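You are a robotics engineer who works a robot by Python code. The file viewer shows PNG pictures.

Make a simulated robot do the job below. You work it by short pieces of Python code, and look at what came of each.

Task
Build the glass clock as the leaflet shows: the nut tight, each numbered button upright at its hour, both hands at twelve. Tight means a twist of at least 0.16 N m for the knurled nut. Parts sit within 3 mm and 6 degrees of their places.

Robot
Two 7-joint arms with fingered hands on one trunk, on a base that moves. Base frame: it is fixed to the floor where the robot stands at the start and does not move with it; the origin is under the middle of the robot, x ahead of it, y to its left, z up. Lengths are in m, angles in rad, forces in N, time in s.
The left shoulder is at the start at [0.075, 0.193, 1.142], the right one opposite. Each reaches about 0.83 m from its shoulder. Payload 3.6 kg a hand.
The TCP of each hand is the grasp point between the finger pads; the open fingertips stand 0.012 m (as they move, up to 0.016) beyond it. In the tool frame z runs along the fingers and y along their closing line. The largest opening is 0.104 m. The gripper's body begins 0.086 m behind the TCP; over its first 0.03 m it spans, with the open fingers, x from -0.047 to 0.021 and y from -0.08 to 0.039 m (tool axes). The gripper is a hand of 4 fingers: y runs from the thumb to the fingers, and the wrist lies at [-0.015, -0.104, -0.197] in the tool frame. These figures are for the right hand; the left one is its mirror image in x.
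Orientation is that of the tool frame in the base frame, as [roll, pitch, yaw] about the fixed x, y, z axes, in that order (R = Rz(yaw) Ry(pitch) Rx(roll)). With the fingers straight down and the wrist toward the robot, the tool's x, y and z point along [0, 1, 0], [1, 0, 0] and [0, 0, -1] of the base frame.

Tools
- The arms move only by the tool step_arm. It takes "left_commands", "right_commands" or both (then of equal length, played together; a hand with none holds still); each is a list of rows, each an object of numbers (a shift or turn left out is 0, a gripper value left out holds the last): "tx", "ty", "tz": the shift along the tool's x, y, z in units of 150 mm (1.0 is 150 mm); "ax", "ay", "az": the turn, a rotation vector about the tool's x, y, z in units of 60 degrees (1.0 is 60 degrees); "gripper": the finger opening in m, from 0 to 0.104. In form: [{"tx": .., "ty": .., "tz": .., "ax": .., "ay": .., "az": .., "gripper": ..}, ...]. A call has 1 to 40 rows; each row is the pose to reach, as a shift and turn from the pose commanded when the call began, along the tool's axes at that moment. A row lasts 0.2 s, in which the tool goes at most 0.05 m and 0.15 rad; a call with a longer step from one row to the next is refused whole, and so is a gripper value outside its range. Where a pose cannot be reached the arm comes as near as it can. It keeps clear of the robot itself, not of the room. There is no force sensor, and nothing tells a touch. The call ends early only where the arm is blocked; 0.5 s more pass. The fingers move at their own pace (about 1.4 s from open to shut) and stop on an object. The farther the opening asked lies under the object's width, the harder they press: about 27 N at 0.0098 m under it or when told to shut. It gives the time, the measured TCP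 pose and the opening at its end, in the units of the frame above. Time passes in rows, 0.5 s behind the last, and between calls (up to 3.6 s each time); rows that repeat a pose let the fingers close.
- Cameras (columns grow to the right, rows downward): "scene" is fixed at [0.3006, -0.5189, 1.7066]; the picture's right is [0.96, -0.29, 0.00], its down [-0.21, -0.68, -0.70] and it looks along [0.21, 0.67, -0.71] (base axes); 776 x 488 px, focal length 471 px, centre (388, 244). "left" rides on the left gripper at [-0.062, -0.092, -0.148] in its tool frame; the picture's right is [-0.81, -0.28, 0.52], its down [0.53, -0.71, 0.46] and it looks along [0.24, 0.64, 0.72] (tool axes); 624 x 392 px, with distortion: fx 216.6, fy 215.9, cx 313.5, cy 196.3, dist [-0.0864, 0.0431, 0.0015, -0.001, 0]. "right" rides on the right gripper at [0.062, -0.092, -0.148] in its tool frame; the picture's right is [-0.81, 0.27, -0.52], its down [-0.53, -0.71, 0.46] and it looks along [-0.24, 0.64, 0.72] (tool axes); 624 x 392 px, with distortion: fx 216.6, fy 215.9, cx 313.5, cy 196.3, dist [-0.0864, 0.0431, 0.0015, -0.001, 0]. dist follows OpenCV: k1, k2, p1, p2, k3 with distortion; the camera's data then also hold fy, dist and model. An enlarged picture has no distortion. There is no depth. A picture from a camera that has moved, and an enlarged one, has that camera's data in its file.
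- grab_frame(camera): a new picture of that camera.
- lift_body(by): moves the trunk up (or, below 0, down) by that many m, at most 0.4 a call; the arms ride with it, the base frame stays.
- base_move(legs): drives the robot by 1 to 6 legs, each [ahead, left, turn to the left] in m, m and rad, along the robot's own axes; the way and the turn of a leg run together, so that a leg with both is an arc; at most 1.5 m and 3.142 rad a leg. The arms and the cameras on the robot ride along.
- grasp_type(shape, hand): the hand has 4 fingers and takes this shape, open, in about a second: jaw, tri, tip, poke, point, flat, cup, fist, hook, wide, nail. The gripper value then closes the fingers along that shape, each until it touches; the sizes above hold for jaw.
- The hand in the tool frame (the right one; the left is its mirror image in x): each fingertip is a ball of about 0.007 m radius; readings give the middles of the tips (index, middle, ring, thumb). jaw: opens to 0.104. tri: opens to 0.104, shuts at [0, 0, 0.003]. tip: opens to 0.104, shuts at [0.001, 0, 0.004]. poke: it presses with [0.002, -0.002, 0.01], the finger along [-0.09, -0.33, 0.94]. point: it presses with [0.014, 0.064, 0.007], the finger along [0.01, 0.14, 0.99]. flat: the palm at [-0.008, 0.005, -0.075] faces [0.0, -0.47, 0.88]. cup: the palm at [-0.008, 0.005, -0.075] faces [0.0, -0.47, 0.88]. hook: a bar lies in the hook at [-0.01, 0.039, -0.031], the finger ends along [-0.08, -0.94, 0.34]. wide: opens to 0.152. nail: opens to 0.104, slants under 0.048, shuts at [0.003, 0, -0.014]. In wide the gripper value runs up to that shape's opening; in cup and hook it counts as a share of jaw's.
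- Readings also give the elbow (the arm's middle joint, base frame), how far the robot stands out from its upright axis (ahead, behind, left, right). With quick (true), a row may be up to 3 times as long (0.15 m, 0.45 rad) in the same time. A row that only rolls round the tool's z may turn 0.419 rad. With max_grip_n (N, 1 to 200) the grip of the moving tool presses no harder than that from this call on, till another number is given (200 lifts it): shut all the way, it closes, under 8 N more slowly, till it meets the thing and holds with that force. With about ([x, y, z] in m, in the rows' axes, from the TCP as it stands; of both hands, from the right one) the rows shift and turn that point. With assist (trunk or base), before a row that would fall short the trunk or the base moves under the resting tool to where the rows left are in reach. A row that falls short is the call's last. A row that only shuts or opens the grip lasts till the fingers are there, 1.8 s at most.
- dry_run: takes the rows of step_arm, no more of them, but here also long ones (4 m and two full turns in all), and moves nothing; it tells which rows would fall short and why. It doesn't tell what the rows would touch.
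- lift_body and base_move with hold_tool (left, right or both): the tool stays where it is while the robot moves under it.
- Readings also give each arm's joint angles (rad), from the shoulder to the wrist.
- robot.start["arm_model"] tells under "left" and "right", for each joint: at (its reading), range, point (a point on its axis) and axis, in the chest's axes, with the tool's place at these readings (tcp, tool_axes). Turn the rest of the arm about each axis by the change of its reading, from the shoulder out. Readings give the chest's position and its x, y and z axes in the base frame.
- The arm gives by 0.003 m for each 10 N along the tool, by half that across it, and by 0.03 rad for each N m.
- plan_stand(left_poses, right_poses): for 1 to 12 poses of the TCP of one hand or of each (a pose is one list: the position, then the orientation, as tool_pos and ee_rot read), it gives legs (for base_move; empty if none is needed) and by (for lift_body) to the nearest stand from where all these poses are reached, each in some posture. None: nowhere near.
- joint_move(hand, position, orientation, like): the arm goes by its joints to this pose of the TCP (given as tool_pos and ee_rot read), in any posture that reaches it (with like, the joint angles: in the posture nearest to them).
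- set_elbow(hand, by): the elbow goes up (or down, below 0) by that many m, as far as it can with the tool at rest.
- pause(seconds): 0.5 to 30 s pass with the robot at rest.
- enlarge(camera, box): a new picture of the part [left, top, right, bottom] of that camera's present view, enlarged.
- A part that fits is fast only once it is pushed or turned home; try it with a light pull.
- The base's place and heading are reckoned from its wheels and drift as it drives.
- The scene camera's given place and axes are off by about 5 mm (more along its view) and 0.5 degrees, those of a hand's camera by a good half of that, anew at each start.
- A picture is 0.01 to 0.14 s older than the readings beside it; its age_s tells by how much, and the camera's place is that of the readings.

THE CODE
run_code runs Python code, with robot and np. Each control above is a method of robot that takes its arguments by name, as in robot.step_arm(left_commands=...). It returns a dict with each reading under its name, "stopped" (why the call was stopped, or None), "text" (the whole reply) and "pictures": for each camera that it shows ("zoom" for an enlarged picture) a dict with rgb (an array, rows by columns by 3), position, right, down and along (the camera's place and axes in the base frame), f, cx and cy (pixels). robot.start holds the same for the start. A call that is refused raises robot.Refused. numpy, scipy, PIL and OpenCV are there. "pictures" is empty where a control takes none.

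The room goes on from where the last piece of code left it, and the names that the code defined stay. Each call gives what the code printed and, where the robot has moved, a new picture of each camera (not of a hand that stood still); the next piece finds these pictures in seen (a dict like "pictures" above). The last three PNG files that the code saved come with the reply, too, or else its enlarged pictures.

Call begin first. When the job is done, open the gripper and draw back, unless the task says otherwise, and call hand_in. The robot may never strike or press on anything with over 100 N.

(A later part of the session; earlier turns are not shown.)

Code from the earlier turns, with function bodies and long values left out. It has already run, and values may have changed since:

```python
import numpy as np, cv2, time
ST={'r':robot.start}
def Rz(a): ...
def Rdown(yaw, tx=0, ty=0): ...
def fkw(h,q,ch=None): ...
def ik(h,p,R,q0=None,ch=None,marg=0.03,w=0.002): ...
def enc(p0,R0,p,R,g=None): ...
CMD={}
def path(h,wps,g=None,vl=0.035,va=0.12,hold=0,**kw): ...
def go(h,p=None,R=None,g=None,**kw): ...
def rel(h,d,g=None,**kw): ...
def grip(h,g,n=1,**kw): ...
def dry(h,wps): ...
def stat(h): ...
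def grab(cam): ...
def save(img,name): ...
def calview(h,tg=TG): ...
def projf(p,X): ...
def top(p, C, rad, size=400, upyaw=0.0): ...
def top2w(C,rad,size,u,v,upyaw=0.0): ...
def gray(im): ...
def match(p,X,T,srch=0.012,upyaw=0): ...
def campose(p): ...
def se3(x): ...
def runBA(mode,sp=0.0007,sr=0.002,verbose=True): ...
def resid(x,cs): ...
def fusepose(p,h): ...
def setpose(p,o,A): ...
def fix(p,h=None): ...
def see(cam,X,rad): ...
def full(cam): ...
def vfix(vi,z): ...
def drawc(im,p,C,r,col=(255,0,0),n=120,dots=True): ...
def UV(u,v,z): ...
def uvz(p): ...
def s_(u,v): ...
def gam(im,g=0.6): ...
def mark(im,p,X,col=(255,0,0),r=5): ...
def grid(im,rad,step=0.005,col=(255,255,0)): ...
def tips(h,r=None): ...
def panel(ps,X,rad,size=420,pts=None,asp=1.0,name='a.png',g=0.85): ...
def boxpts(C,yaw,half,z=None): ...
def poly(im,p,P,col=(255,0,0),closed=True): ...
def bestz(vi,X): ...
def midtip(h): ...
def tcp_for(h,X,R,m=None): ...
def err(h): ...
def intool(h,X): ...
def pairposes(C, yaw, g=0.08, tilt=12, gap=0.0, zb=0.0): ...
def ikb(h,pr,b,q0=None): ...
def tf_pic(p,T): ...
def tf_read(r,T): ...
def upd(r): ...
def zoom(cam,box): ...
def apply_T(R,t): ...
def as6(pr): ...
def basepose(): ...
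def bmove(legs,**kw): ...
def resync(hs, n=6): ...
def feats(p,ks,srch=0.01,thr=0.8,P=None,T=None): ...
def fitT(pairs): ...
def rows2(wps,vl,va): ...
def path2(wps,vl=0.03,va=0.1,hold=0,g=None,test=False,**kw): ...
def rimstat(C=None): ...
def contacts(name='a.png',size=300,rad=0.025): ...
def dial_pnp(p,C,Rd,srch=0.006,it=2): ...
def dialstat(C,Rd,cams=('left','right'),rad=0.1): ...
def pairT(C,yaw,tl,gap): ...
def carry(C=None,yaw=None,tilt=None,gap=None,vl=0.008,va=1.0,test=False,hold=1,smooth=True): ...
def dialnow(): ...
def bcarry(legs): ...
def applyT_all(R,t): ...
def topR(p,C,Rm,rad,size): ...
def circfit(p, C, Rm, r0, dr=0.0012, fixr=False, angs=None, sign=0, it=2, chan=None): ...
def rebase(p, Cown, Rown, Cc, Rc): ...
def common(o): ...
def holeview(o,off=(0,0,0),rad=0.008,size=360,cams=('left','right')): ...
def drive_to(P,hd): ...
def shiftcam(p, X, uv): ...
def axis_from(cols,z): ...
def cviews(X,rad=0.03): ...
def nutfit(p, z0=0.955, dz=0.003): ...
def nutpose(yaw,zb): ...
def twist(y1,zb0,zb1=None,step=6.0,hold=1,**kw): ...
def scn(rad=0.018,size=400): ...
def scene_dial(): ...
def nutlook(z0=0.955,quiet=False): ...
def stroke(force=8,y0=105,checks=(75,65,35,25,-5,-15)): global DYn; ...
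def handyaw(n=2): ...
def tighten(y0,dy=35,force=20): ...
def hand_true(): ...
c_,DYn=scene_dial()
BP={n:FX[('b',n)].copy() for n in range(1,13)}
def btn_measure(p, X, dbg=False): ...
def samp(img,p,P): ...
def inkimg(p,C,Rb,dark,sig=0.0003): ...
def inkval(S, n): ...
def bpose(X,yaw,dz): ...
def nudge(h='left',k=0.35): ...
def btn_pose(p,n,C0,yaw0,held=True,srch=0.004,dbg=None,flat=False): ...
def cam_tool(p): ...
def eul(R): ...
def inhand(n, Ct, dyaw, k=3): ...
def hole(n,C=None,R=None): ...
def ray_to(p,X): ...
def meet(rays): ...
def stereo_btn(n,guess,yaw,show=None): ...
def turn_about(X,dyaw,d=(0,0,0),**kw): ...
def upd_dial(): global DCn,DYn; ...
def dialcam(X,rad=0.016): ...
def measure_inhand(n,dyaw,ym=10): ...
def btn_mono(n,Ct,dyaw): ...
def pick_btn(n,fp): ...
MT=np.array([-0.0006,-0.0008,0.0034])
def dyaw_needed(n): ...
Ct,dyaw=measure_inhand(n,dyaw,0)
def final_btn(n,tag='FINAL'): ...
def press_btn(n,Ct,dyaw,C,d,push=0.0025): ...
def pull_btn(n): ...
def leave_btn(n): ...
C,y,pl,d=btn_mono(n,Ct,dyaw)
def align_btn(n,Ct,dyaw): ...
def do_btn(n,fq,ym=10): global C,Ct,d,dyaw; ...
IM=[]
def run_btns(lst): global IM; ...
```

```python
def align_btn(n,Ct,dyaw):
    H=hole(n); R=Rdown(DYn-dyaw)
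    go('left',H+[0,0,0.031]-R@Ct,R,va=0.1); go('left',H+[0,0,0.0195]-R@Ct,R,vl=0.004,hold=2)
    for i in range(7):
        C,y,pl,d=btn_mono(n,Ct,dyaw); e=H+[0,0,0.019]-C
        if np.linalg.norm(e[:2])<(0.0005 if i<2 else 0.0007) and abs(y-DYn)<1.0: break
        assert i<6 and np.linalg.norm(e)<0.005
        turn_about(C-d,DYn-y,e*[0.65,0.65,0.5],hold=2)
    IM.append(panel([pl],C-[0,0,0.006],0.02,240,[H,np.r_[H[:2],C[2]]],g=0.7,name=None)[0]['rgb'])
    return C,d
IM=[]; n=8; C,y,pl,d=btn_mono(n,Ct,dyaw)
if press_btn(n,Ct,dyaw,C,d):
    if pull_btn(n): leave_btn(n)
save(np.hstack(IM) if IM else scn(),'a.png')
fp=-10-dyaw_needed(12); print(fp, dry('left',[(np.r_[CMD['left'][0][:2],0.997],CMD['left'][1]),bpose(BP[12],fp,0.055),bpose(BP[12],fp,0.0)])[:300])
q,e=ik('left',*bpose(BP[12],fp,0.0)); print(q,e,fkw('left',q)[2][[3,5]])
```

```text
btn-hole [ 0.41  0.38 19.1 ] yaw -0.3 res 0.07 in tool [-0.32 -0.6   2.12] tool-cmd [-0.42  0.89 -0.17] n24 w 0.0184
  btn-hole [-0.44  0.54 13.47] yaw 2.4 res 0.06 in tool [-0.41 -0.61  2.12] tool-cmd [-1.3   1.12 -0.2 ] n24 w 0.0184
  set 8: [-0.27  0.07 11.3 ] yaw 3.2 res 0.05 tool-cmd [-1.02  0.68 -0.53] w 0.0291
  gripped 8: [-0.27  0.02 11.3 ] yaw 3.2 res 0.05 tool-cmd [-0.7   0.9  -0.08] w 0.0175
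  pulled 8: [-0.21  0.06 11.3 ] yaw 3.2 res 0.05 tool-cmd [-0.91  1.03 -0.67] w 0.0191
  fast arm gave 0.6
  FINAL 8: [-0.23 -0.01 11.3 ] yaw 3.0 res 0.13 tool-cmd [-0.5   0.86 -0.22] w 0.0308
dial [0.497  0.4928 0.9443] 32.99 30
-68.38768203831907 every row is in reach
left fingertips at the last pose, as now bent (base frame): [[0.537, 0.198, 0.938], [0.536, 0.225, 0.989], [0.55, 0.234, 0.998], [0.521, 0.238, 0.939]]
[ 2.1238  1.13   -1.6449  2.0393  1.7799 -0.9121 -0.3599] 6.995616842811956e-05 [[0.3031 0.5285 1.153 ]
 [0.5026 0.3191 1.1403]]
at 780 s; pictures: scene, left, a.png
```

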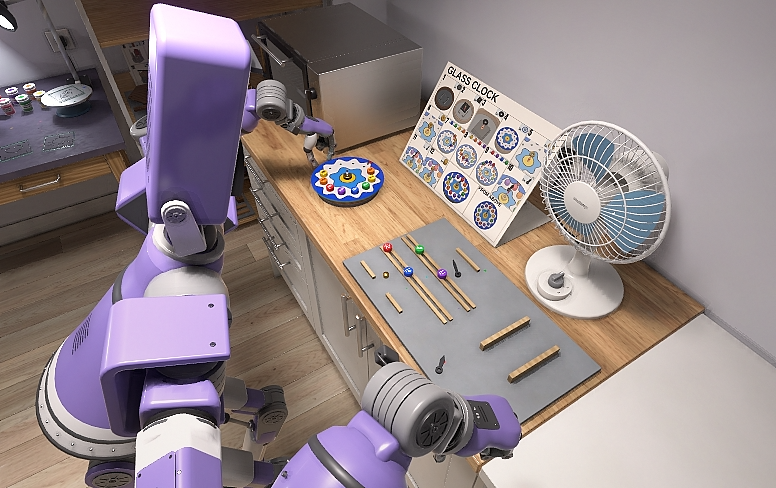

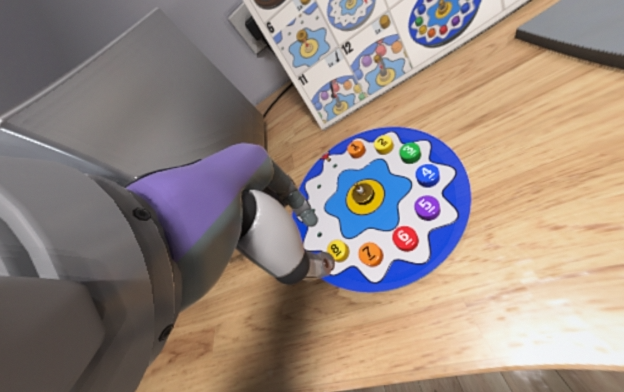

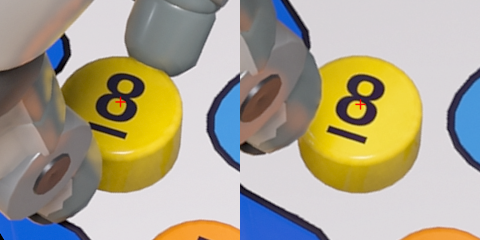

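```python
def press_btn(n,Ct,dyaw,C,d,push=0.0025):
    H=hole(n); z=C[2]-H[2]
    rel('left',[0,0,0.0135-z],vl=0.0012,hold=1); C1,y,pl,d1=btn_mono(n,Ct,dyaw)
    if d1[2]-d[2]>0.0012 or np.linalg.norm((C1-H)[:2])>0.0011:
        rel('left',[0,0,0.005],vl=0.002,hold=1); print('  NOT IN',(d1-d)*1000); return False
    if abs(y-DYn)>1.2:
        turn_about(C1-d1,DYn-y,hold=2); C1,y,pl,d1=btn_mono(n,Ct,dyaw)
    z=C1[2]-H[2]; p0,R0=CMD['left']; dz=0.0113-z-push
    rows=[enc(p0,R0,p0+[0,0,dz*k/5],R0) for k in (1,2,3,4,5,5,5)]+[enc(p0,R0,p0+[0,0,dz+0.002],R0,0.029)]*6
    upd(robot.step_arm(left_commands=rows)); CMD['left']=(p0+[0,0,dz+0.002],R0)
    rel('left',[0,0,0.001],hold=1); return True
run_btns([(12,-10),(11,45)])
```

```text
12 seen [ 0.7 -0.1  0. ] -25.5 0.06
  picked [ 0.3 -0.5 -0.2] 0.0185 0.0175 0.0299 [-0.4 -1.2  1. ] 0.05
  in tool [-0.08 -1.62  1.69] dyaw 43.7 gap [0.21, 0.21] res 0.05 0.08 n25
  btn-hole [-0.47 -0.53 19.16] yaw -0.4 res 0.05 in tool [-0.44 -1.77  1.69] tool-cmd [-0.25 -0.21 -0.34] n28 w 0.0169
  btn-hole [-0.67 -0.31 19.1 ] yaw 0.4 res 0.04 in tool [-0.26 -2.    1.69] tool-cmd [-0.56 -0.56 -0.32] n28 w 0.0168
  btn-hole [ 0.89  0.16 19.06] yaw -0.2 res 0.05 in tool [-0.32 -1.65  1.69] tool-cmd [ 0.23 -0.16 -0.31] n28 w 0.0173
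  btn-hole [-0.18  0.28 17.96] yaw 0.4 res 0.05 in tool [-0.55 -1.68  1.69] tool-cmd [-0.19  0.29 -1.38] n28 w 0.0165
  btn-hole [-0.46  0.23 14.3 ] yaw 1.3 res 0.06 in tool [-0.5  -1.93  1.69] tool-cmd [-0.24  0.14 -0.58] n27 w 0.0152
  btn-hole [-0.68  0.5  14.21] yaw -0.3 res 0.04 in tool [-0.32 -2.21  1.69] tool-cmd [-0.22  0.17 -0.67] n28 w 0.0175
  set 12: [-0.41 -0.   11.3 ] yaw -1.2 res 0.02 tool-cmd [-0.14 -0.37 -0.88] w 0.0286
  gripped 12: [-0.42 -0.04 11.3 ] yaw -1.3 res 0.03 tool-cmd [ 0.04 -0.71 -0.38] w 0.018
  pulled 12: [-0.4  -0.01 11.3 ] yaw -1.3 res 0.03 tool-cmd [ 0.05 -0.61 -1.3 ] w 0.0178
  fast arm gave 0.92
  FINAL 12: [-0.3   0.04 11.3 ] yaw -1.2 res 0.05 tool-cmd [-0.21  0.08 -0.46] w 0.0291
dial [0.497  0.4928 0.9443] 32.97 28
12 True
11 seen [ 1.1 -1.3  0. ] 14.4 0.06
  picked [-0.7  0.2  0.8] 0.0197 0.0185 0.031 [ 0.2 -1.4  1. ] 0.03
  in tool [-0.18 -2.02  1.31] dyaw -10.2 gap [0.19, 0.19] res 0.03 0.07 n29
  btn-hole [-0.95  0.43 18.31] yaw -0.3 res 0.05 in tool [-0.26 -2.28  1.31] tool-cmd [-0.79  0.67 -1.21] n23 w 0.0166
  btn-hole [ 0.04  0.24 18.36] yaw 0.1 res 0.05 in tool [-0.26 -2.27  1.31] tool-cmd [-0.43  0.76 -1.51] n23 w 0.0166
  btn-hole [-0.54  0.4  13.72] yaw 0.7 res 0.05 in tool [-0.23 -2.23  1.31] tool-cmd [-1.01  0.87 -1.29] n23 w 0.0166
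  set 11: [ 0.01 -0.56 11.3 ] yaw -0.4 res 0.04 tool-cmd [-1.1   0.76 -1.7 ] w 0.0308
  gripped 11: [ 0.03 -0.5  11.3 ] yaw -0.5 res 0.04 tool-cmd [-0.91  0.76 -1.87] w 0.0205
  pulled 11: [-0.04 -0.5  11.3 ] yaw -0.7 res 0.10 tool-cmd [-0.92  0.72 -1.15] w 0.0195
  fast arm gave -0.73
  FINAL 11: [-0.02 -0.3  11.3 ] yaw -0.6 res 0.06 tool-cmd [-1.24  1.   -0.68] w 0.0306
dial [0.497  0.4928 0.9443] 32.98 27
11 True
at 848 s; pictures: scene, left, a.png
```

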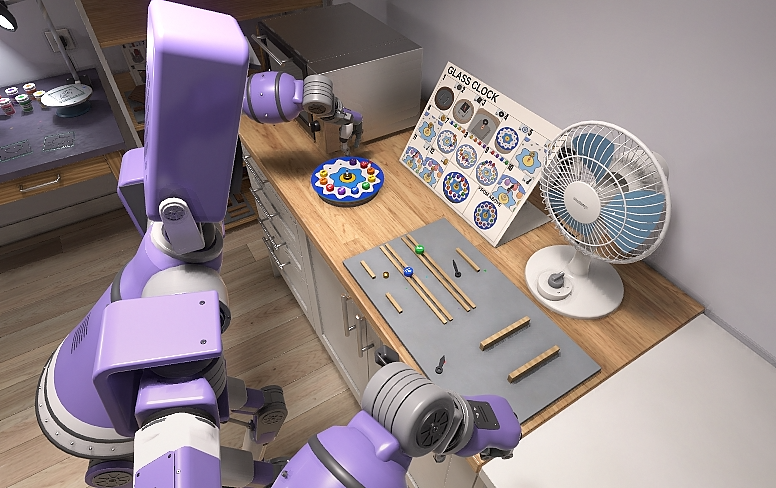

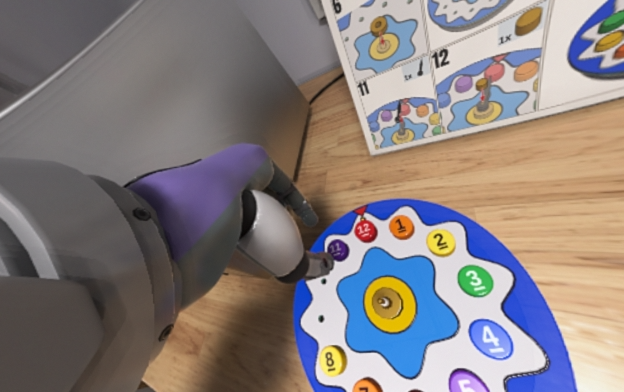

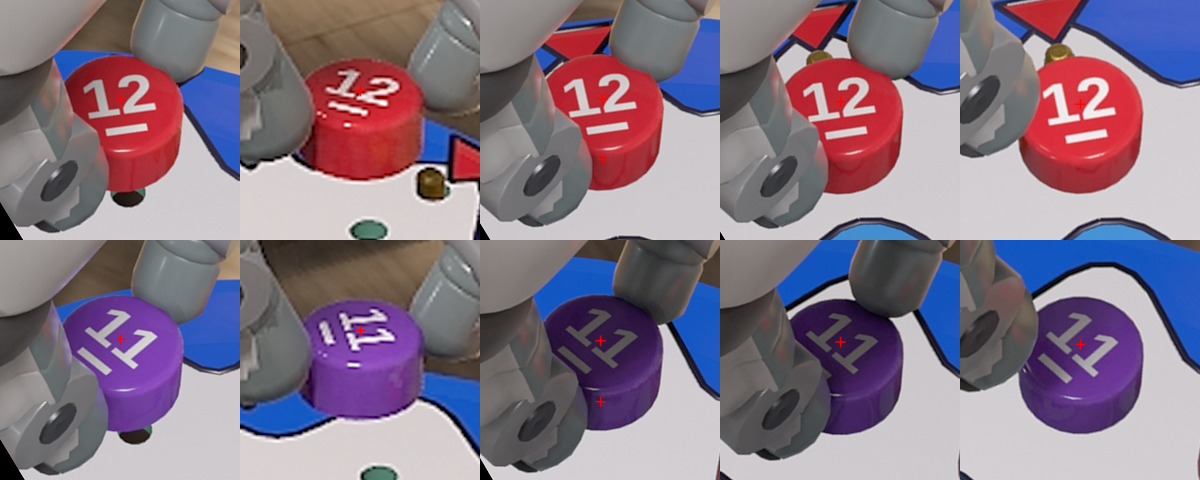

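```python
def pull_btn(n,gw=0.0155):
    H=hole(n); C3,d,pl=final_btn(n,'set'); R=CMD['left'][1]
    go('left',C3-[0,0,0.0018]-R@MT-d,vl=0.006,hold=2); 
    grip('left',gw,max_grip_n=6); grip('left',gw,n=5); Ca,da,pl=final_btn(n,'gripped')
    rel('left',[0,0,0.002],vl=0.001,hold=1); Cb,db,pl=final_btn(n,'pulled')
    IM.append(panel([pl],H+[0,0,0.006],0.02,240,[H+[0,0,0.0113]],g=0.7,name=None)[0]['rgb'])
    fast=np.linalg.norm(Cb-Ca)<0.0004; print('  fast' if fast else '  LOOSE','arm gave',round((da[2]-db[2])*1000,2))
    rel('left',[0,0,-0.002]); grip('left',0.029,n=3); return fast
IM=[]
if pull_btn(11):
    leave_btn(11); run_btns([(10,60)])
```

```text
set 11: [-0.02 -0.3  11.3 ] yaw -0.5 res 0.06 tool-cmd [-1.26  0.99 -0.67] w 0.0306
  gripped 11: [ 0.   -0.48 11.3 ] yaw -0.4 res 0.05 tool-cmd [-1.14  0.6  -1.44] w 0.0189
  pulled 11: [-0.06 -0.49 11.3 ] yaw -0.4 res 0.05 tool-cmd [-1.28  0.66 -2.84] w 0.0189
  fast arm gave 1.4
  FINAL 11: [-0.02 -0.36 11.3 ] yaw -0.5 res 0.07 tool-cmd [-1.37  1.26 -1.16] w 0.028
dial [0.4971 0.4928 0.9443] 32.94 27
10 seen [ 0.  -0.9  0. ] 14.5 0.11
  picked [ 0.7 -0.2  0.4] 0.0165 0.0172 0.0313 [-1.5 -0.4  1. ] 0.05
  in tool [-1.5  -0.25  1.47] dyaw -29.4 gap [0.12, 0.12] res 0.05 0.12 n28
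  btn-hole [-0.11  1.13 20.29] yaw -0.3 res 0.06 in tool [-1.54 -0.31  1.47] tool-cmd [-0.1   1.22  0.79] n25 w 0.0186
  btn-hole [-0.6   0.24 19.19] yaw 0.2 res 0.06 in tool [-1.54 -0.31  1.47] tool-cmd [-0.67  1.07  0.33] n24 w 0.0186
  btn-hole [-0.46  0.24 19.22] yaw 0.2 res 0.06 in tool [-1.54 -0.31  1.47] tool-cmd [-0.91  1.22  0.46] n24 w 0.0186
  btn-hole [ 0.28  0.02 13.83] yaw 0.2 res 0.06 in tool [-1.54 -0.31  1.47] tool-cmd [-0.18  0.99  0.8 ] n24 w 0.0186
  set 10: [ 0.12 -0.57 11.3 ] yaw 1.9 res 0.04 tool-cmd [-0.11  1.63  0.55] w 0.0285
  gripped 10: [ 0.13 -0.52 11.3 ] yaw 1.9 res 0.04 tool-cmd [-0.36  1.84  0.67] w 0.0201
  pulled 10: [ 0.18 -0.54 11.3 ] yaw 1.9 res 0.04 tool-cmd [-0.33  1.95 -0.4 ] w 0.02
  fast arm gave 1.06
  FINAL 10: [ 0.08 -0.47 11.3 ] yaw 2.0 res 0.07 tool-cmd [-0.43  1.4   1.32] w 0.0304
dial [0.4971 0.4927 0.9443] 32.9 26
10 True
at 889 s; pictures: scene, left, a.png
```

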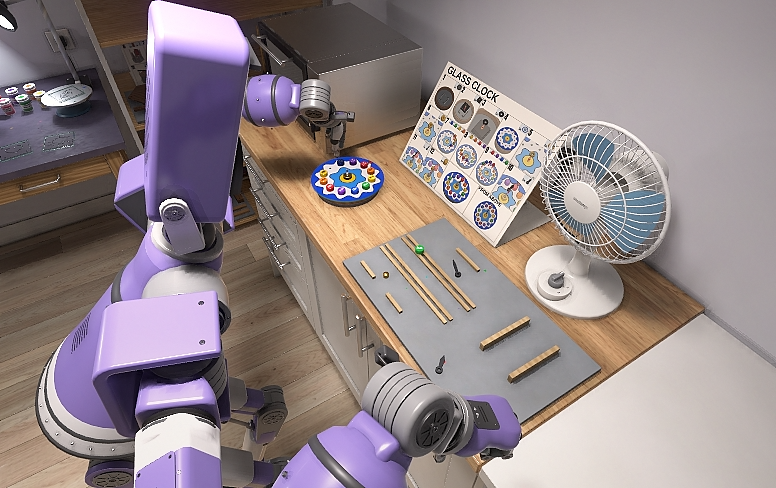

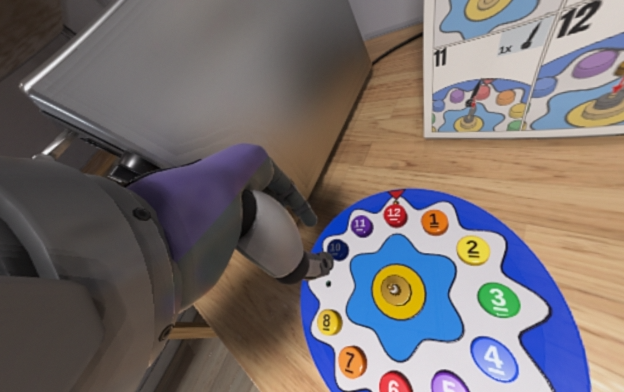

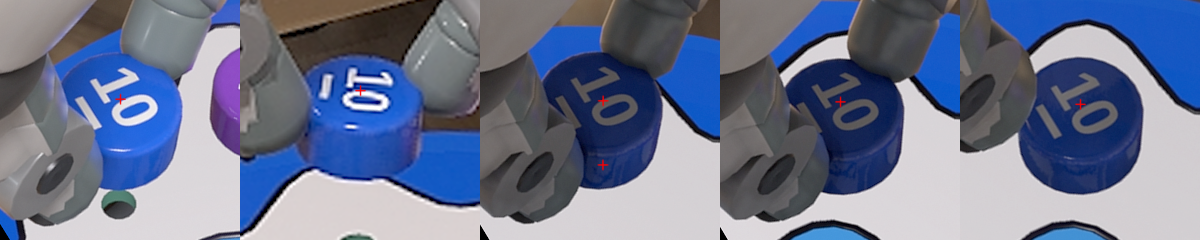

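```python
H=hole(9)
t=dry('left',[(H+[0,0,0.05],Rdown(60)),(H+[0,0,0.034],Rdown(100)),(H+[0,0,0.05],Rdown(100)),(H+[0,0,0.012],Rdown(100))]); print(t[:200])
if 'fall short' not in t: run_btns([(9,100)])
```

```text
every row is in reach
left fingertips at the last pose, as now bent (base frame): [[0.46, 0.571, 0.953], [0.455, 0.544, 1.004], [0.44, 0.538, 1.012], [0.467, 0.528, 0.955]]
9 seen [0.9 0.2 0. ] -25.9 0.07
  picked [-1.  -1.7  0.7] 0.0189 0.0178 0.0328 [-2.5 -2.   1. ] 0.05
  in tool [-2.72 -1.53  4.01] dyaw -73.1 gap [0.07, 0.07] res 0.05 0.07 n26
Traceback (most recent call last):
  File "code116", line 4, in <module>
    if 'fall short' not in t: run_btns([(9,100)])
                              ~~~~~~~~^^^^^^^^^^^
  File "code111", line 7, in run_btns
    IM=[]; rows.append(IM); ok=do_btn(n,fq); print(n,ok)
                               ~~~~~~^^^^^^
  File "code110", line 14, in do_btn
    dyaw=pick_btn(n,fq-dyaw_needed(n)); Ct,dyaw=measure_inhand(n,dyaw,ym); C,d=align_btn(n,Ct,dyaw)
                                                ~~~~~~~~~~~~~~^^^^^^^^^^^
  File "code104", line 40, in measure_inhand
    assert el<0.15 and es<0.25 and e[0]<0.45 and abs(Ct[2]-0.0005)<0.002
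           ^^^^^^^^^^^^^^^^^^^^^^^^^^^^^^^^^^^^^^^^^^^^^^^^^^^^^^^^^^^^^
AssertionError
at 905 s; pictures: scene, left, a.png
```

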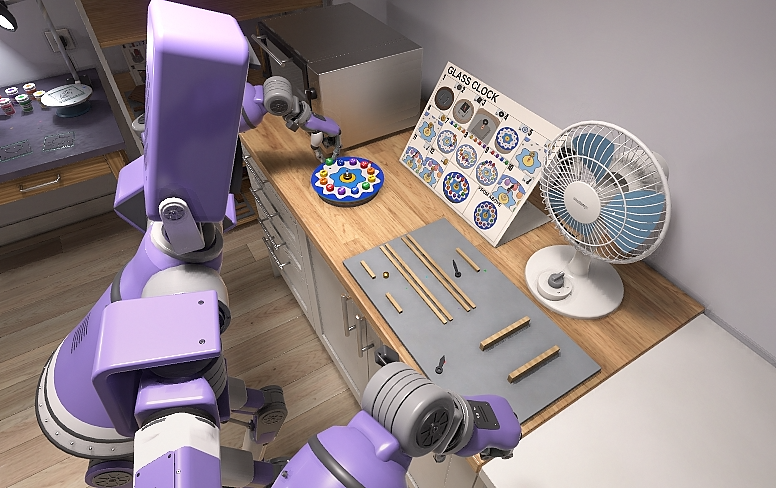

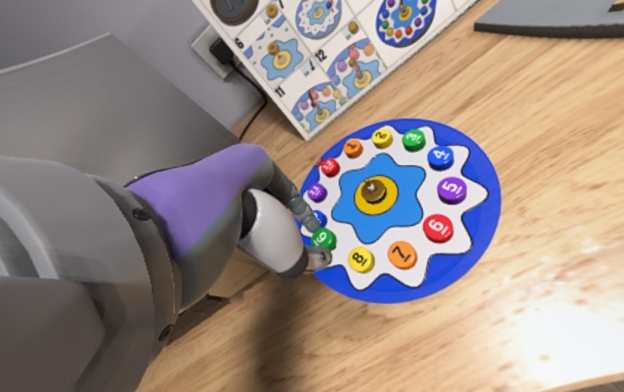

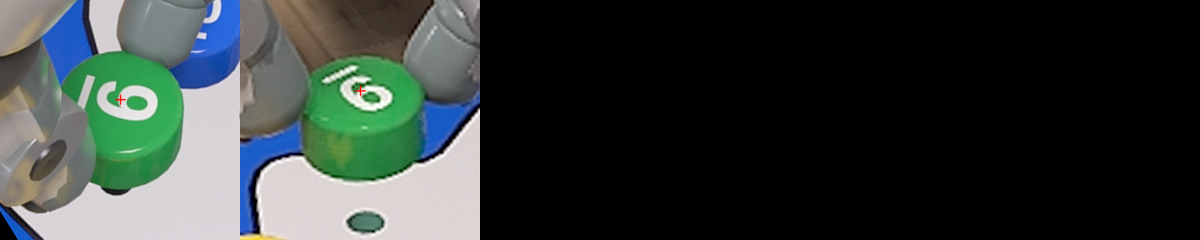

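```python
IM=[]; n=9; Ct=np.array([-0.00272,-0.00153,0.00401]); dyaw=-73.1; H=hole(9); R=Rdown(DYn-dyaw)
go('left',H+[0,0,0.0215]-R@Ct,R,va=0.1,hold=1)
try:
    for i in range(5):
        C,y,pl,d=btn_mono(n,Ct,dyaw); e=H+[0,0,0.019]-C
        if np.linalg.norm(e[:2])<0.0007 and abs(y-DYn)<1.5: break
        assert np.linalg.norm(e)<0.005
        turn_about(C-d,DYn-y,e*[0.75,0.75,0.8],hold=2)
finally:
    X=H+[0,0,0.013]; vs=panel(cviews(X),X,0.024,420,[H,H+[0,0,0.019]],g=0.6)
```

```text
btn-hole [-1.64  4.64 22.11] yaw -11.7 res 0.55 in tool [-2.43  1.71  3.99] tool-cmd [-0.51  1.63  0.59] n23 w 0.0172
left dial [0.4975 0.4909 0.9443] tilt/yaw [ 0.34  0.05 33.24] n 23 0.066
Traceback (most recent call last):
  File "code117", line 8, in <module>
    assert np.linalg.norm(e)<0.005
           ^^^^^^^^^^^^^^^^^^^^^^^
AssertionError
at 908 s; pictures: scene, left, a.png
```

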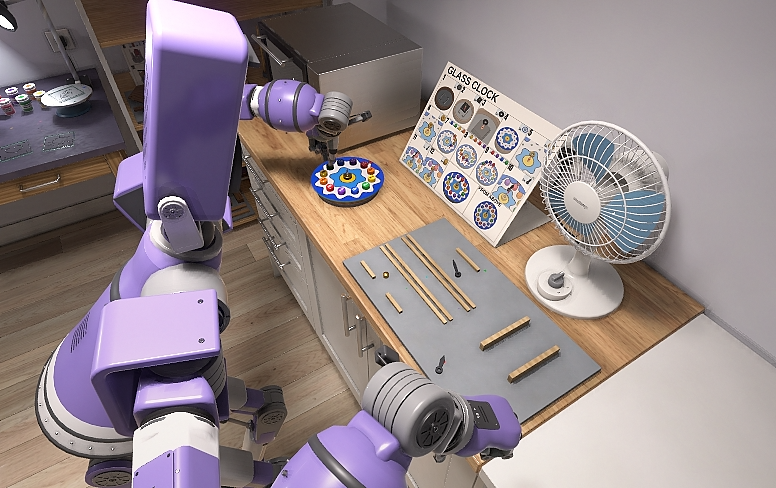

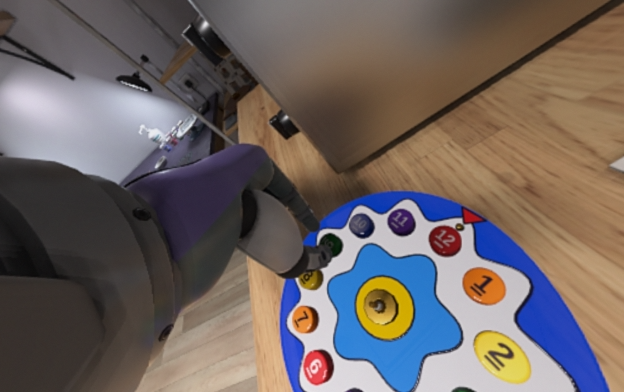

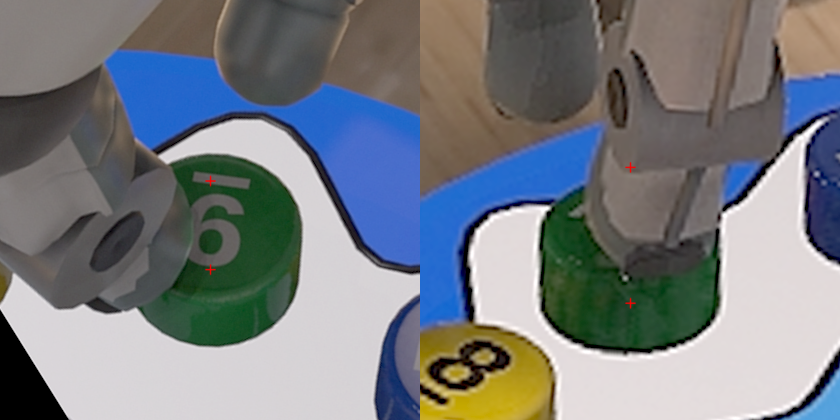

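```python
grip('left',0.029,n=2); R=Rdown(90); go('left',H+[0,0,0.028]-R@MT,R,hold=1)
def btn_any(n,z=0.0113,y0=None):
    H=hole(n); pl,k=dialcam(H+[0,0,z]); res=[btn_pose(pl,n,H+[0,0,z],y,flat=True,srch=0.0014) for y in (np.arange(-80,-10,16) if y0 is None else [y0])]
    C,Rl,e=min(res,key=lambda r:r[2]); tp,tR=cam_tool(pl); d=tp-CMD['left'][0]
    print(f"  {((C-H)*1000).round(2)} up {eul(Rl)[2]:.1f} need {DYn-eul(Rl)[2]:.1f} res {e:.2f} tool-cmd {(d*1000).round(2)} w {ST['r']['left_grip_width']}")
    IM.append(panel([pl],H+[0,0,0.006],0.022,300,[H+[0,0,0.0113]],g=0.55,name=None)[0]['rgb']); return C,eul(Rl)[2],d
IM=[]; C,y,d=btn_any(9)
go('left',C-[0,0,0.0024]-R@MT-d*[1,1,0.5],vl=0.004,hold=2); C,y,d=btn_any(9,y0=y)
grip('left',0.0155,max_grip_n=8); grip('left',0.0155,n=3); Ca,y,da=btn_any(9,y0=y)
rel('left',[0,0,0.002],vl=0.001,hold=1); Cb,y,db=btn_any(9,y0=y)
save(np.hstack(IM),'a.png')
```

```text
[ 0.4  -0.08 11.3 ] up -51.0 need 83.9 res 0.13 tool-cmd [-0.64  1.16  0.91] w 0.0262
  [ 0.48 -0.3  11.3 ] up -50.8 need 83.7 res 0.03 tool-cmd [-0.86  2.05  0.68] w 0.0262
  [ 0.22  0.7  11.3 ] up -48.8 need 81.7 res 0.06 tool-cmd [-0.95  2.09  0.76] w 0.017
  [-0.33  0.74 11.3 ] up -49.1 need 82.0 res 0.04 tool-cmd [-1.    1.21  0.13] w 0.0174
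at 915 s; pictures: scene, left, a.png
```

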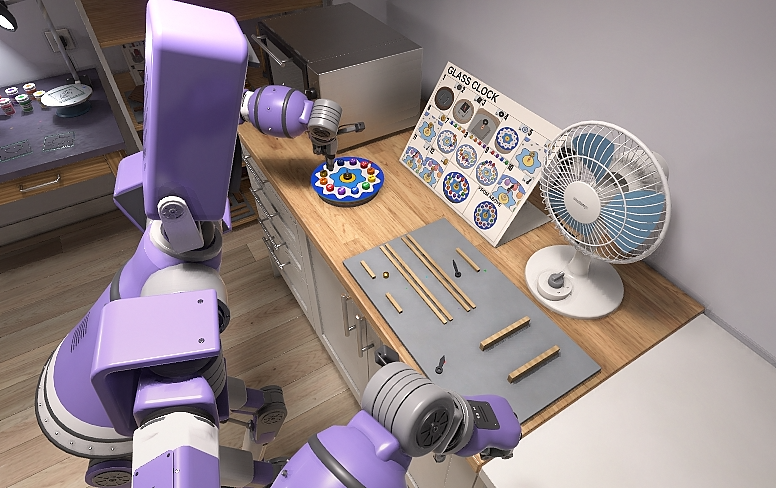

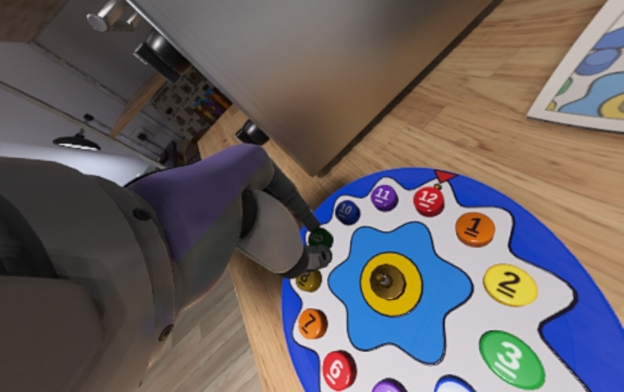

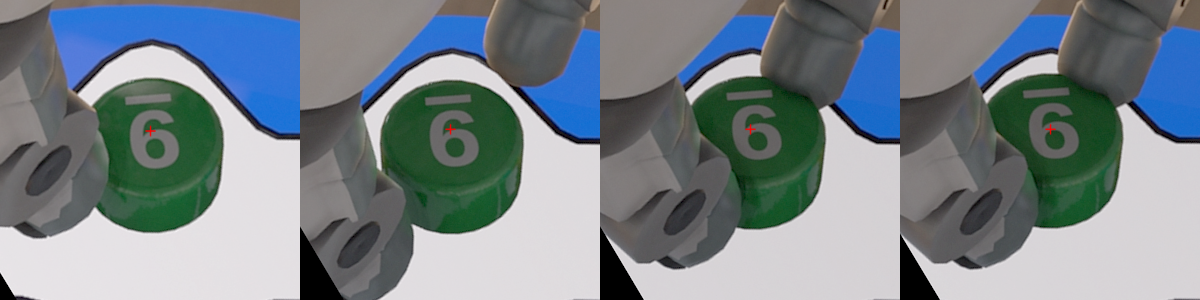

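```python
def turn_axis(X,dyaw,step=4):
    p,R=CMD['left']; k=max(1,int(np.ceil(abs(dyaw)/step)))
    return path('left',[(X+Rz(dyaw*i/k)@(p-X),Rz(dyaw*i/k)@R) for i in range(1,k+1)],hold=1)
Xc=H-db*[1,1,0]; p,R=CMD['left']
t=dry('left',[(Xc+Rz(a)@(p-Xc),Rz(a)@R) for a in (10,20,30)]); print(t[:120]); assert 'fall short' not in t
IM=[]
for s in range(2):
    turn_axis(Xc,28); C,y,d=btn_any(9,y0=y+28)
    rel('left',[0,0,-0.0008],hold=1); grip('left',0.029,n=3); rel('left',[0,0,-0.001])
    turn_axis(Xc,-28,step=7); C,y,d=btn_any(9,y0=y)
    go('left',np.r_[H[:2],H[2]+0.0113]-[0,0,0.0026]-CMD['left'][1]@MT-d*[1,1,0.5],hold=2); Xc=H-d*[1,1,0]
    grip('left',0.0155,max_grip_n=8); grip('left',0.0155,n=3); rel('left',[0,0,0.002],vl=0.001,hold=1); C,y,d=btn_any(9,y0=y); stat('left')
save(np.hstack([cv2.resize(i,(200,200)) for i in IM]),'a.png')
```

```text
every row is in reach
left fingertips at the last pose, as now bent (base frame): [[0.457, 0.562, 0.955], [0.458, 0.542,
  [-0.99  0.5  11.3 ] up -19.6 need 52.5 res 0.07 tool-cmd [-0.55  0.9   0.36] w 0.0165
  [ 1.35  1.54 11.3 ] up -26.2 need 59.1 res 0.76 tool-cmd [-0.19  0.92  0.98] w 0.0279
  [ 0.63  2.02 11.3 ] up -19.0 need 51.9 res 0.60 tool-cmd [-0.52  1.39  0.46] w 0.0164
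left p=[0.4609 0.5479 0.9585] yaw=89.7 z=[ 0.002 -0.003 -1.   ] w=0.0164 q=[ 2.43  1.52 -1.94  2.08  1.01 -1.87  2.04] elb=[0.19 0.57 1.16] e=[ 0.1 -0.1  0.6] ea=[-0.15 -0.11 -0.26]
  [-0.56  2.3  11.3 ] up 8.0 need 24.9 res 0.70 tool-cmd [-0.78  1.48  0.87] w 0.0156
  [-2.56 -0.77 11.3 ] up 22.6 need 10.3 res 0.18 tool-cmd [-0.49  0.96  0.67] w 0.0271
  [-0.48  2.27 11.3 ] up -8.3 need 41.2 res 0.70 tool-cmd [-0.68  1.09  0.82] w 0.0153
left p=[0.46   0.5466 0.9597] yaw=89.6 z=[-0.    -0.002 -1.   ] w=0.0153 q=[ 2.41  1.52 -1.92  2.07  1.01 -1.87  2.04] elb=[0.19 0.57 1.16] e=[-1.1 -1.4  1.6] ea=[-0.09  0.   -0.43]
at 938 s; pictures: scene, a.png
```

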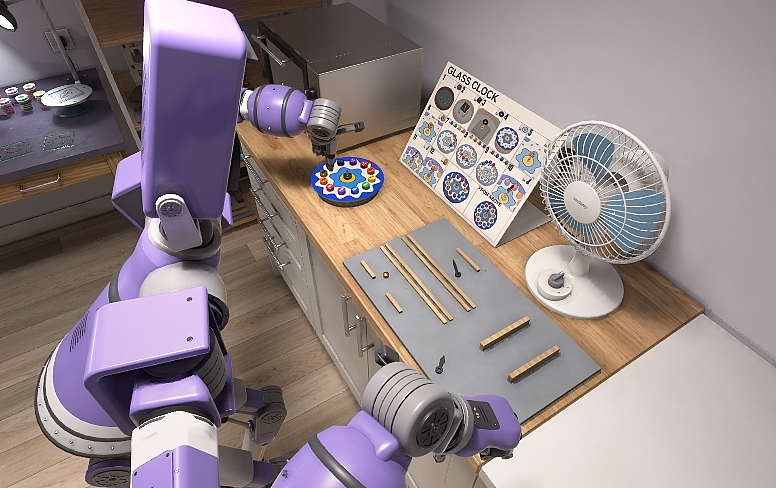

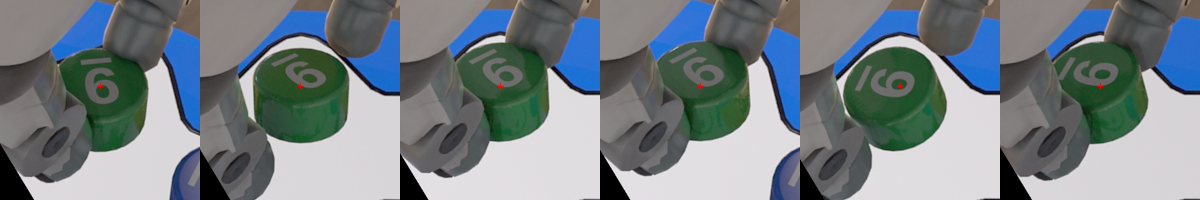

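```python
import inspect
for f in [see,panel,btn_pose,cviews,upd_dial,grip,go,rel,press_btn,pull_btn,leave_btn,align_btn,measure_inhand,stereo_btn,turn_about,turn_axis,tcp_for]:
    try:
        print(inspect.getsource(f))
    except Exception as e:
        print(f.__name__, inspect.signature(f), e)
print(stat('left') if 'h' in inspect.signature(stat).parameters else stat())
```

```text
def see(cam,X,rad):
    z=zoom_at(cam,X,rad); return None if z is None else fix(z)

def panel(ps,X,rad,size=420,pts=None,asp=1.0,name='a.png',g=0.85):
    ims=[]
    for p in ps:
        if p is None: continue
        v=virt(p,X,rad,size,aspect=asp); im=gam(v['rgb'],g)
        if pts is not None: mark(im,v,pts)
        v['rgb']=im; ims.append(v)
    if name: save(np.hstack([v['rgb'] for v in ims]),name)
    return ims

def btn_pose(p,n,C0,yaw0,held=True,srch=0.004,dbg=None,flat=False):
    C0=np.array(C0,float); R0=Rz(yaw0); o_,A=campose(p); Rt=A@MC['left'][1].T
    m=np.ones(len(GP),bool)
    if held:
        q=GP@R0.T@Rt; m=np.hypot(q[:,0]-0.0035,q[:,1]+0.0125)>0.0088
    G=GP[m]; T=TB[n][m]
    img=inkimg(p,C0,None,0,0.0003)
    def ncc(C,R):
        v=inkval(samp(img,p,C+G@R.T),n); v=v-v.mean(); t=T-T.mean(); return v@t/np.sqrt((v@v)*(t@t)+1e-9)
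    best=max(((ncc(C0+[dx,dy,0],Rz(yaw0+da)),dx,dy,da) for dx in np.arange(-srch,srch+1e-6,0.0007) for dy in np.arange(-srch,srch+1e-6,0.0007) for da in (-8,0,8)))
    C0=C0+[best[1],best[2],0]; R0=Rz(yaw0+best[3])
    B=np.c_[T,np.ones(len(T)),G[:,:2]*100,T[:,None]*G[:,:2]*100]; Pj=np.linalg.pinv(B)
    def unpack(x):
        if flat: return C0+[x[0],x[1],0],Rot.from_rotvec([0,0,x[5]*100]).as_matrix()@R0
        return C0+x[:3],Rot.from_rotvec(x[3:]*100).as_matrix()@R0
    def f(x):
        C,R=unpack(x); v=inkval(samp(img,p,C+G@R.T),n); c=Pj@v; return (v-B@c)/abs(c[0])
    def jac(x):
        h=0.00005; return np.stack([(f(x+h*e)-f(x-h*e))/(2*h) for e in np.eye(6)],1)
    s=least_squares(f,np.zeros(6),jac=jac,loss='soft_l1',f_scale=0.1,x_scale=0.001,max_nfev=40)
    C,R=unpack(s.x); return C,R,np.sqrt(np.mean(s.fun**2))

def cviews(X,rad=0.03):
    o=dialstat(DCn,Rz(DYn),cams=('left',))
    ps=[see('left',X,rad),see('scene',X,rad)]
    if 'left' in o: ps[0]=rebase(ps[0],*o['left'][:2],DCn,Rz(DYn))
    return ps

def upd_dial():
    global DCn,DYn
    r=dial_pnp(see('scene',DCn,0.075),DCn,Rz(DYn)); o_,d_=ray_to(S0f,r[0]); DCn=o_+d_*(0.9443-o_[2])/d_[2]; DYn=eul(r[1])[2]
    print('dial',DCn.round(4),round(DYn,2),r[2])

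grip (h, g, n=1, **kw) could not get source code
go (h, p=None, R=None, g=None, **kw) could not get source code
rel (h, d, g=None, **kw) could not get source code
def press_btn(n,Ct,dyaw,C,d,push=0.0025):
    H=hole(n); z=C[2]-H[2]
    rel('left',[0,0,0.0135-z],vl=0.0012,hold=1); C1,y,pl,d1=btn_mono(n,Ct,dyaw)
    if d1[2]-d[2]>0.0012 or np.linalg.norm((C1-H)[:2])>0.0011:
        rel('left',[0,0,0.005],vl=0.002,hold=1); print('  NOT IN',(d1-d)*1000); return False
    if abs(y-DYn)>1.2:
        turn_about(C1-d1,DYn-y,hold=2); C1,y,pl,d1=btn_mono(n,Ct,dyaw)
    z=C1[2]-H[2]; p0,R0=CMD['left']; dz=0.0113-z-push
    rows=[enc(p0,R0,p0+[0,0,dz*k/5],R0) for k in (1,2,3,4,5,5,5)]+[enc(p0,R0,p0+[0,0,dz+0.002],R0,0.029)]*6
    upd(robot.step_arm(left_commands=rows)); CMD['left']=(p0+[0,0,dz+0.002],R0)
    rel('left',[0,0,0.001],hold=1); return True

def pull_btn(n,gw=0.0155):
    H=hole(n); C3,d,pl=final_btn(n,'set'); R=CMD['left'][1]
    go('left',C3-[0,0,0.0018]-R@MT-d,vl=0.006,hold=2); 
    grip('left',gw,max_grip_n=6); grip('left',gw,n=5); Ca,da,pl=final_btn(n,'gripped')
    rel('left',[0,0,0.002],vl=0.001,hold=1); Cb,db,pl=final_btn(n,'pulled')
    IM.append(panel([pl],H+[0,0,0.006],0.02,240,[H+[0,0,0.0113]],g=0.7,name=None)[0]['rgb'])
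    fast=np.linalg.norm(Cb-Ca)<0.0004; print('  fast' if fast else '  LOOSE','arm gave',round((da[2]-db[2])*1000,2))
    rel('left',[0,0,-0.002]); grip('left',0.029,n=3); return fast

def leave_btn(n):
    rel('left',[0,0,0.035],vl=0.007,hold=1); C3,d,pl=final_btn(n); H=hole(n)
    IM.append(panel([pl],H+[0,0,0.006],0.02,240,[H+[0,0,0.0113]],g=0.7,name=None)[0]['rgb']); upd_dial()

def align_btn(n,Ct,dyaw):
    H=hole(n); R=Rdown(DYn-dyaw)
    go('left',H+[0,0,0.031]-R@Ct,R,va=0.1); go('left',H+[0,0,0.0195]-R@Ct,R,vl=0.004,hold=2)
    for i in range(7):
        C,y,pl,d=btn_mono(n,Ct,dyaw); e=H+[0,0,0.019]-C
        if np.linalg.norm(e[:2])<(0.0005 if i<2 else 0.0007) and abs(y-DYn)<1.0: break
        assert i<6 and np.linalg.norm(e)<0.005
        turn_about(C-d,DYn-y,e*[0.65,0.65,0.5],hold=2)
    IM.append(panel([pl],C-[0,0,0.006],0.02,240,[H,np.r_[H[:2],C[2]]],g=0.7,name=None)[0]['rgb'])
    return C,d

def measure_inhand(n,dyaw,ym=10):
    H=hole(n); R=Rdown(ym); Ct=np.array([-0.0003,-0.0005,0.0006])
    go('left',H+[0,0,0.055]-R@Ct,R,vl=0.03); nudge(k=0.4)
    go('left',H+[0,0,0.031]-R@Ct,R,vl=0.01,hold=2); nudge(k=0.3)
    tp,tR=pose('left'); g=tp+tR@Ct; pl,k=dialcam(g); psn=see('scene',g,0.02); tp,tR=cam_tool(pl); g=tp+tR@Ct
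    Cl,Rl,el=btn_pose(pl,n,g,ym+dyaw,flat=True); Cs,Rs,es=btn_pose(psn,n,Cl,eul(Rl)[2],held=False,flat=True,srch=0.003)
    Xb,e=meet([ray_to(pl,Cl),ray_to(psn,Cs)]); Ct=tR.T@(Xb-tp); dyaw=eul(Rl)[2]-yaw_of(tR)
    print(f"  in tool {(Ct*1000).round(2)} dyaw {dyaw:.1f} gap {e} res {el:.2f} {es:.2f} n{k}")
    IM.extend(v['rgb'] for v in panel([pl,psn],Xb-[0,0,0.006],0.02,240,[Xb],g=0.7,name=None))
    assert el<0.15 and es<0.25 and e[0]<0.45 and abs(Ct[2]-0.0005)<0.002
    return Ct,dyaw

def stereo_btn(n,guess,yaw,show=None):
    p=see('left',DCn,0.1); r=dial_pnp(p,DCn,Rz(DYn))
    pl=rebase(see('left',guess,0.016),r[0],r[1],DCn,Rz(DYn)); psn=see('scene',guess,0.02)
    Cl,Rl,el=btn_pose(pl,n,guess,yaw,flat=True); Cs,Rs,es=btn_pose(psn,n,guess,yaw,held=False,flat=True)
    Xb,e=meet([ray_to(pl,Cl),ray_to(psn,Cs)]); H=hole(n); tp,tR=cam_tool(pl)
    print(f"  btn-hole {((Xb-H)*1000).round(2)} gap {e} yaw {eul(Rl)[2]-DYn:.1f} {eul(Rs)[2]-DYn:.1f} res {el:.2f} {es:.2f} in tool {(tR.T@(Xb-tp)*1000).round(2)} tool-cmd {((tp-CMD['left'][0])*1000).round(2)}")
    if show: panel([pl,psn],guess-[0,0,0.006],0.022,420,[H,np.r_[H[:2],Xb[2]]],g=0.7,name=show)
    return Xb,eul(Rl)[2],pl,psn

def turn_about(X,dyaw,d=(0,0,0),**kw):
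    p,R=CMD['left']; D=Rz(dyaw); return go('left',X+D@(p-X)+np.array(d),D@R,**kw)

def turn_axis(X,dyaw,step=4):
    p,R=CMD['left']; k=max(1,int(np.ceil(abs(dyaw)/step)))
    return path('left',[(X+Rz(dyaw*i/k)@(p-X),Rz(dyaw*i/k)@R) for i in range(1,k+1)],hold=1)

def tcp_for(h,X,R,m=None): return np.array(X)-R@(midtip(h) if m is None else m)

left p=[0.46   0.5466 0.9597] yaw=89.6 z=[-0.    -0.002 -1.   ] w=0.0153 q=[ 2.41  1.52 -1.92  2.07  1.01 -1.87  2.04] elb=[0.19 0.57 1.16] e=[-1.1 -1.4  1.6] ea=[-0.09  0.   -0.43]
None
at 938 s; pictures: none, as the robot has not moved
```

```python
H=hole(9); print(H)
ps=cviews(H+[0,0,0.008],0.03)
panel(ps,H+[0,0,0.006],0.022,600,[H,H+[0,0,0.0113]],g=0.7,name='a.png')
```

```text
[0.4613 0.5481 0.9443]
left dial [0.4966 0.491  0.9445] tilt/yaw [ 0.2  -0.08 33.07] n 24 0.098
at 938 s; pictures: a.png
```

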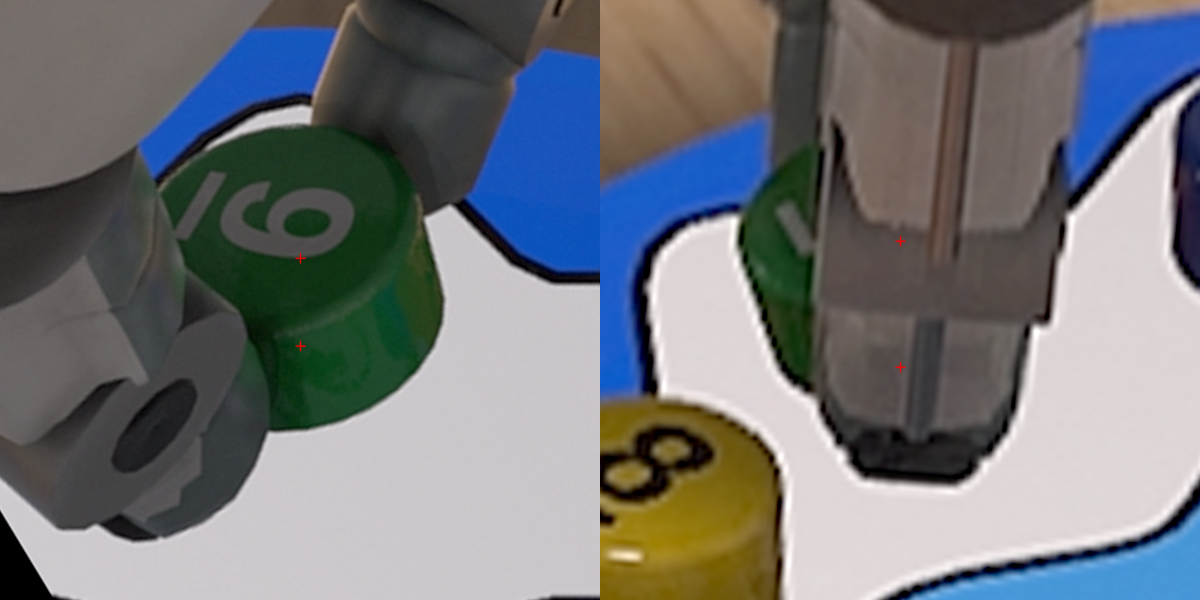

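```python
pl=ps[0]
res=[]
for z in (0.013,0.016):
  for y in (-10,10,30):
    C,R,e=btn_pose(pl,9,H+[0,0,z],y,held=False,flat=True,srch=0.005)
    res.append((e,z,y,C,R)); print(z,y,((C-H)*1000).round(1),eul(R),round(e,3))
e,z,y,C,R=min(res,key=lambda r:r[0])
C2,R2,e2=btn_pose(pl,9,C,eul(R)[2],held=False,flat=False,srch=0.0007); print(((C2-H)*1000).round(1),eul(R2),e2, R2[:,2])
print(tips('left'))
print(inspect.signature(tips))
```

```text
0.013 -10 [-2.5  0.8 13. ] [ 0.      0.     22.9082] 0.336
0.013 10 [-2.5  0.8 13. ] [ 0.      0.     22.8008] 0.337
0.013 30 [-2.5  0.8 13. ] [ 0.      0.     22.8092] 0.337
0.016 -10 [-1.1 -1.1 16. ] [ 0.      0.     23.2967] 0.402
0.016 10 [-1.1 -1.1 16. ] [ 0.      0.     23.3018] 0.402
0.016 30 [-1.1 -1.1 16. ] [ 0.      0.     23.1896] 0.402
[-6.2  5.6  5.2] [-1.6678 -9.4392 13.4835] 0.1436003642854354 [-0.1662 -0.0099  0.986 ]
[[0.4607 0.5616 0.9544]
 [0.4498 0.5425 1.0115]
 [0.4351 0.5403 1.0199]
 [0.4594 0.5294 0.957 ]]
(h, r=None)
at 938 s; pictures: none, as the robot has not moved
```

```python
grip('left',0.029,n=4)
ps=cviews(H+[0,0,0.008],0.03); pl=ps[0]
panel(ps,H+[0,0,0.006],0.022,600,[H,H+[0,0,0.0113]],g=0.7,name='a.png')
for z in (0.0113,0.013):
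    C,R,e=btn_pose(pl,9,H+[0,0,z],20,held=False,flat=True,srch=0.004); print(z,((C-H)*1000).round(1),eul(R),round(e,3))
C2,R2,e2=btn_pose(pl,9,C,eul(R)[2],held=False,flat=False,srch=0.0007); print(((C2-H)*1000).round(1),eul(R2),e2, R2[:,2])
```

```text
left dial [0.4966 0.491  0.9445] tilt/yaw [ 0.32 -0.07 33.09] n 25 0.105
0.0113 [ 0.3 -0.8 11.3] [0.     0.     8.4501] 0.039
0.013 [ 1.  -1.8 13. ] [0.     0.     8.4883] 0.051
[-0.4  0.3  9.4] [-0.1092  0.2834  8.6276] 0.03299726101644613 [0.0046 0.0026 1.    ]
at 940 s; pictures: scene, left, a.png
```

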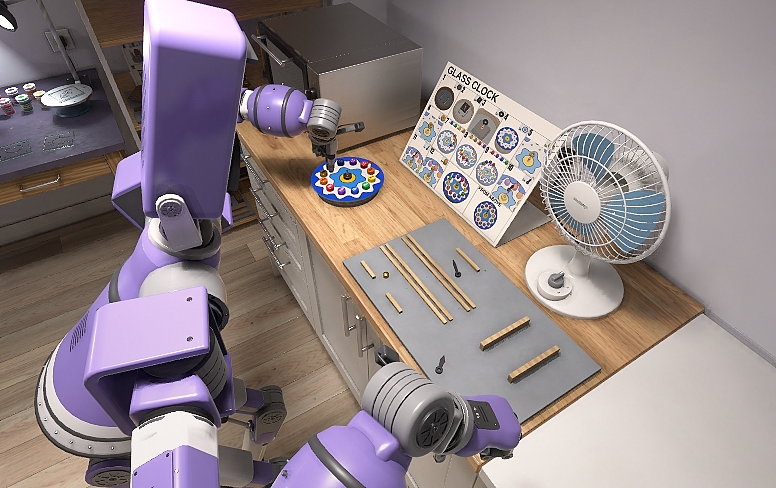

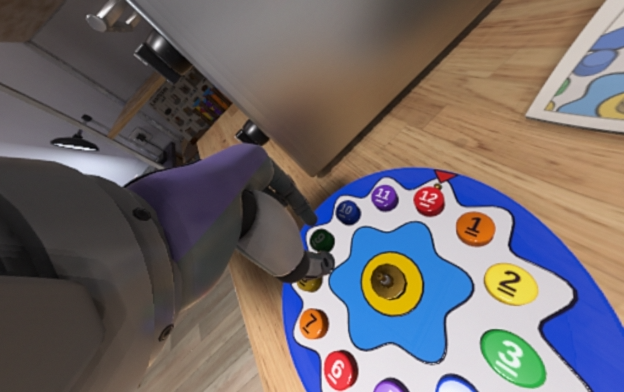

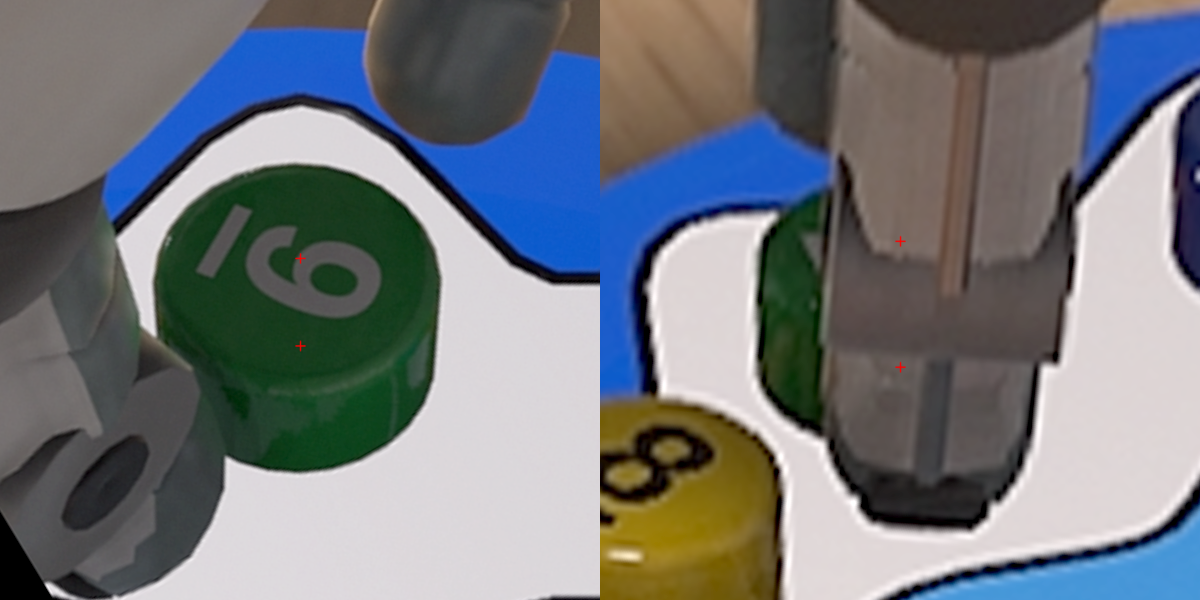

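```python
IM=[]
C3,up,d=btn_any(9,y0=8)
R=Rdown(88)
Hc=(C3+H+[0,0,0.0113])/2
go('left',Hc-[0,0,0.0018]-R@MT-d,R,vl=0.004,hold=2)
C3,up,d=btn_any(9,y0=8)
print(tips('left')[[0,3]]-H)
grip('left',0.0155,max_grip_n=5); grip('left',0.0155,n=4)
C3,up,d=btn_any(9,y0=8)
print(tips('left')[[0,3]]-H)
save(np.hstack(IM),'a.png')
```

```text
[ 0.34 -0.84 11.3 ] up 8.5 need 24.4 res 0.04 tool-cmd [-0.71  1.12  0.66] w 0.031
  [ 0.27 -0.82 11.3 ] up 8.6 need 24.3 res 0.04 tool-cmd [0.07 1.28 0.82] w 0.0305
[[ 0.0033  0.0183  0.0094]
 [ 0.0005 -0.0246  0.0103]]
  [ 0.43 -0.06 11.3 ] up 5.3 need 27.6 res 0.07 tool-cmd [-0.06  1.01  0.9 ] w 0.0196
[[ 0.0022  0.0137  0.0104]
 [ 0.0007 -0.0183  0.0109]]
at 943 s; pictures: scene, left, a.png
```

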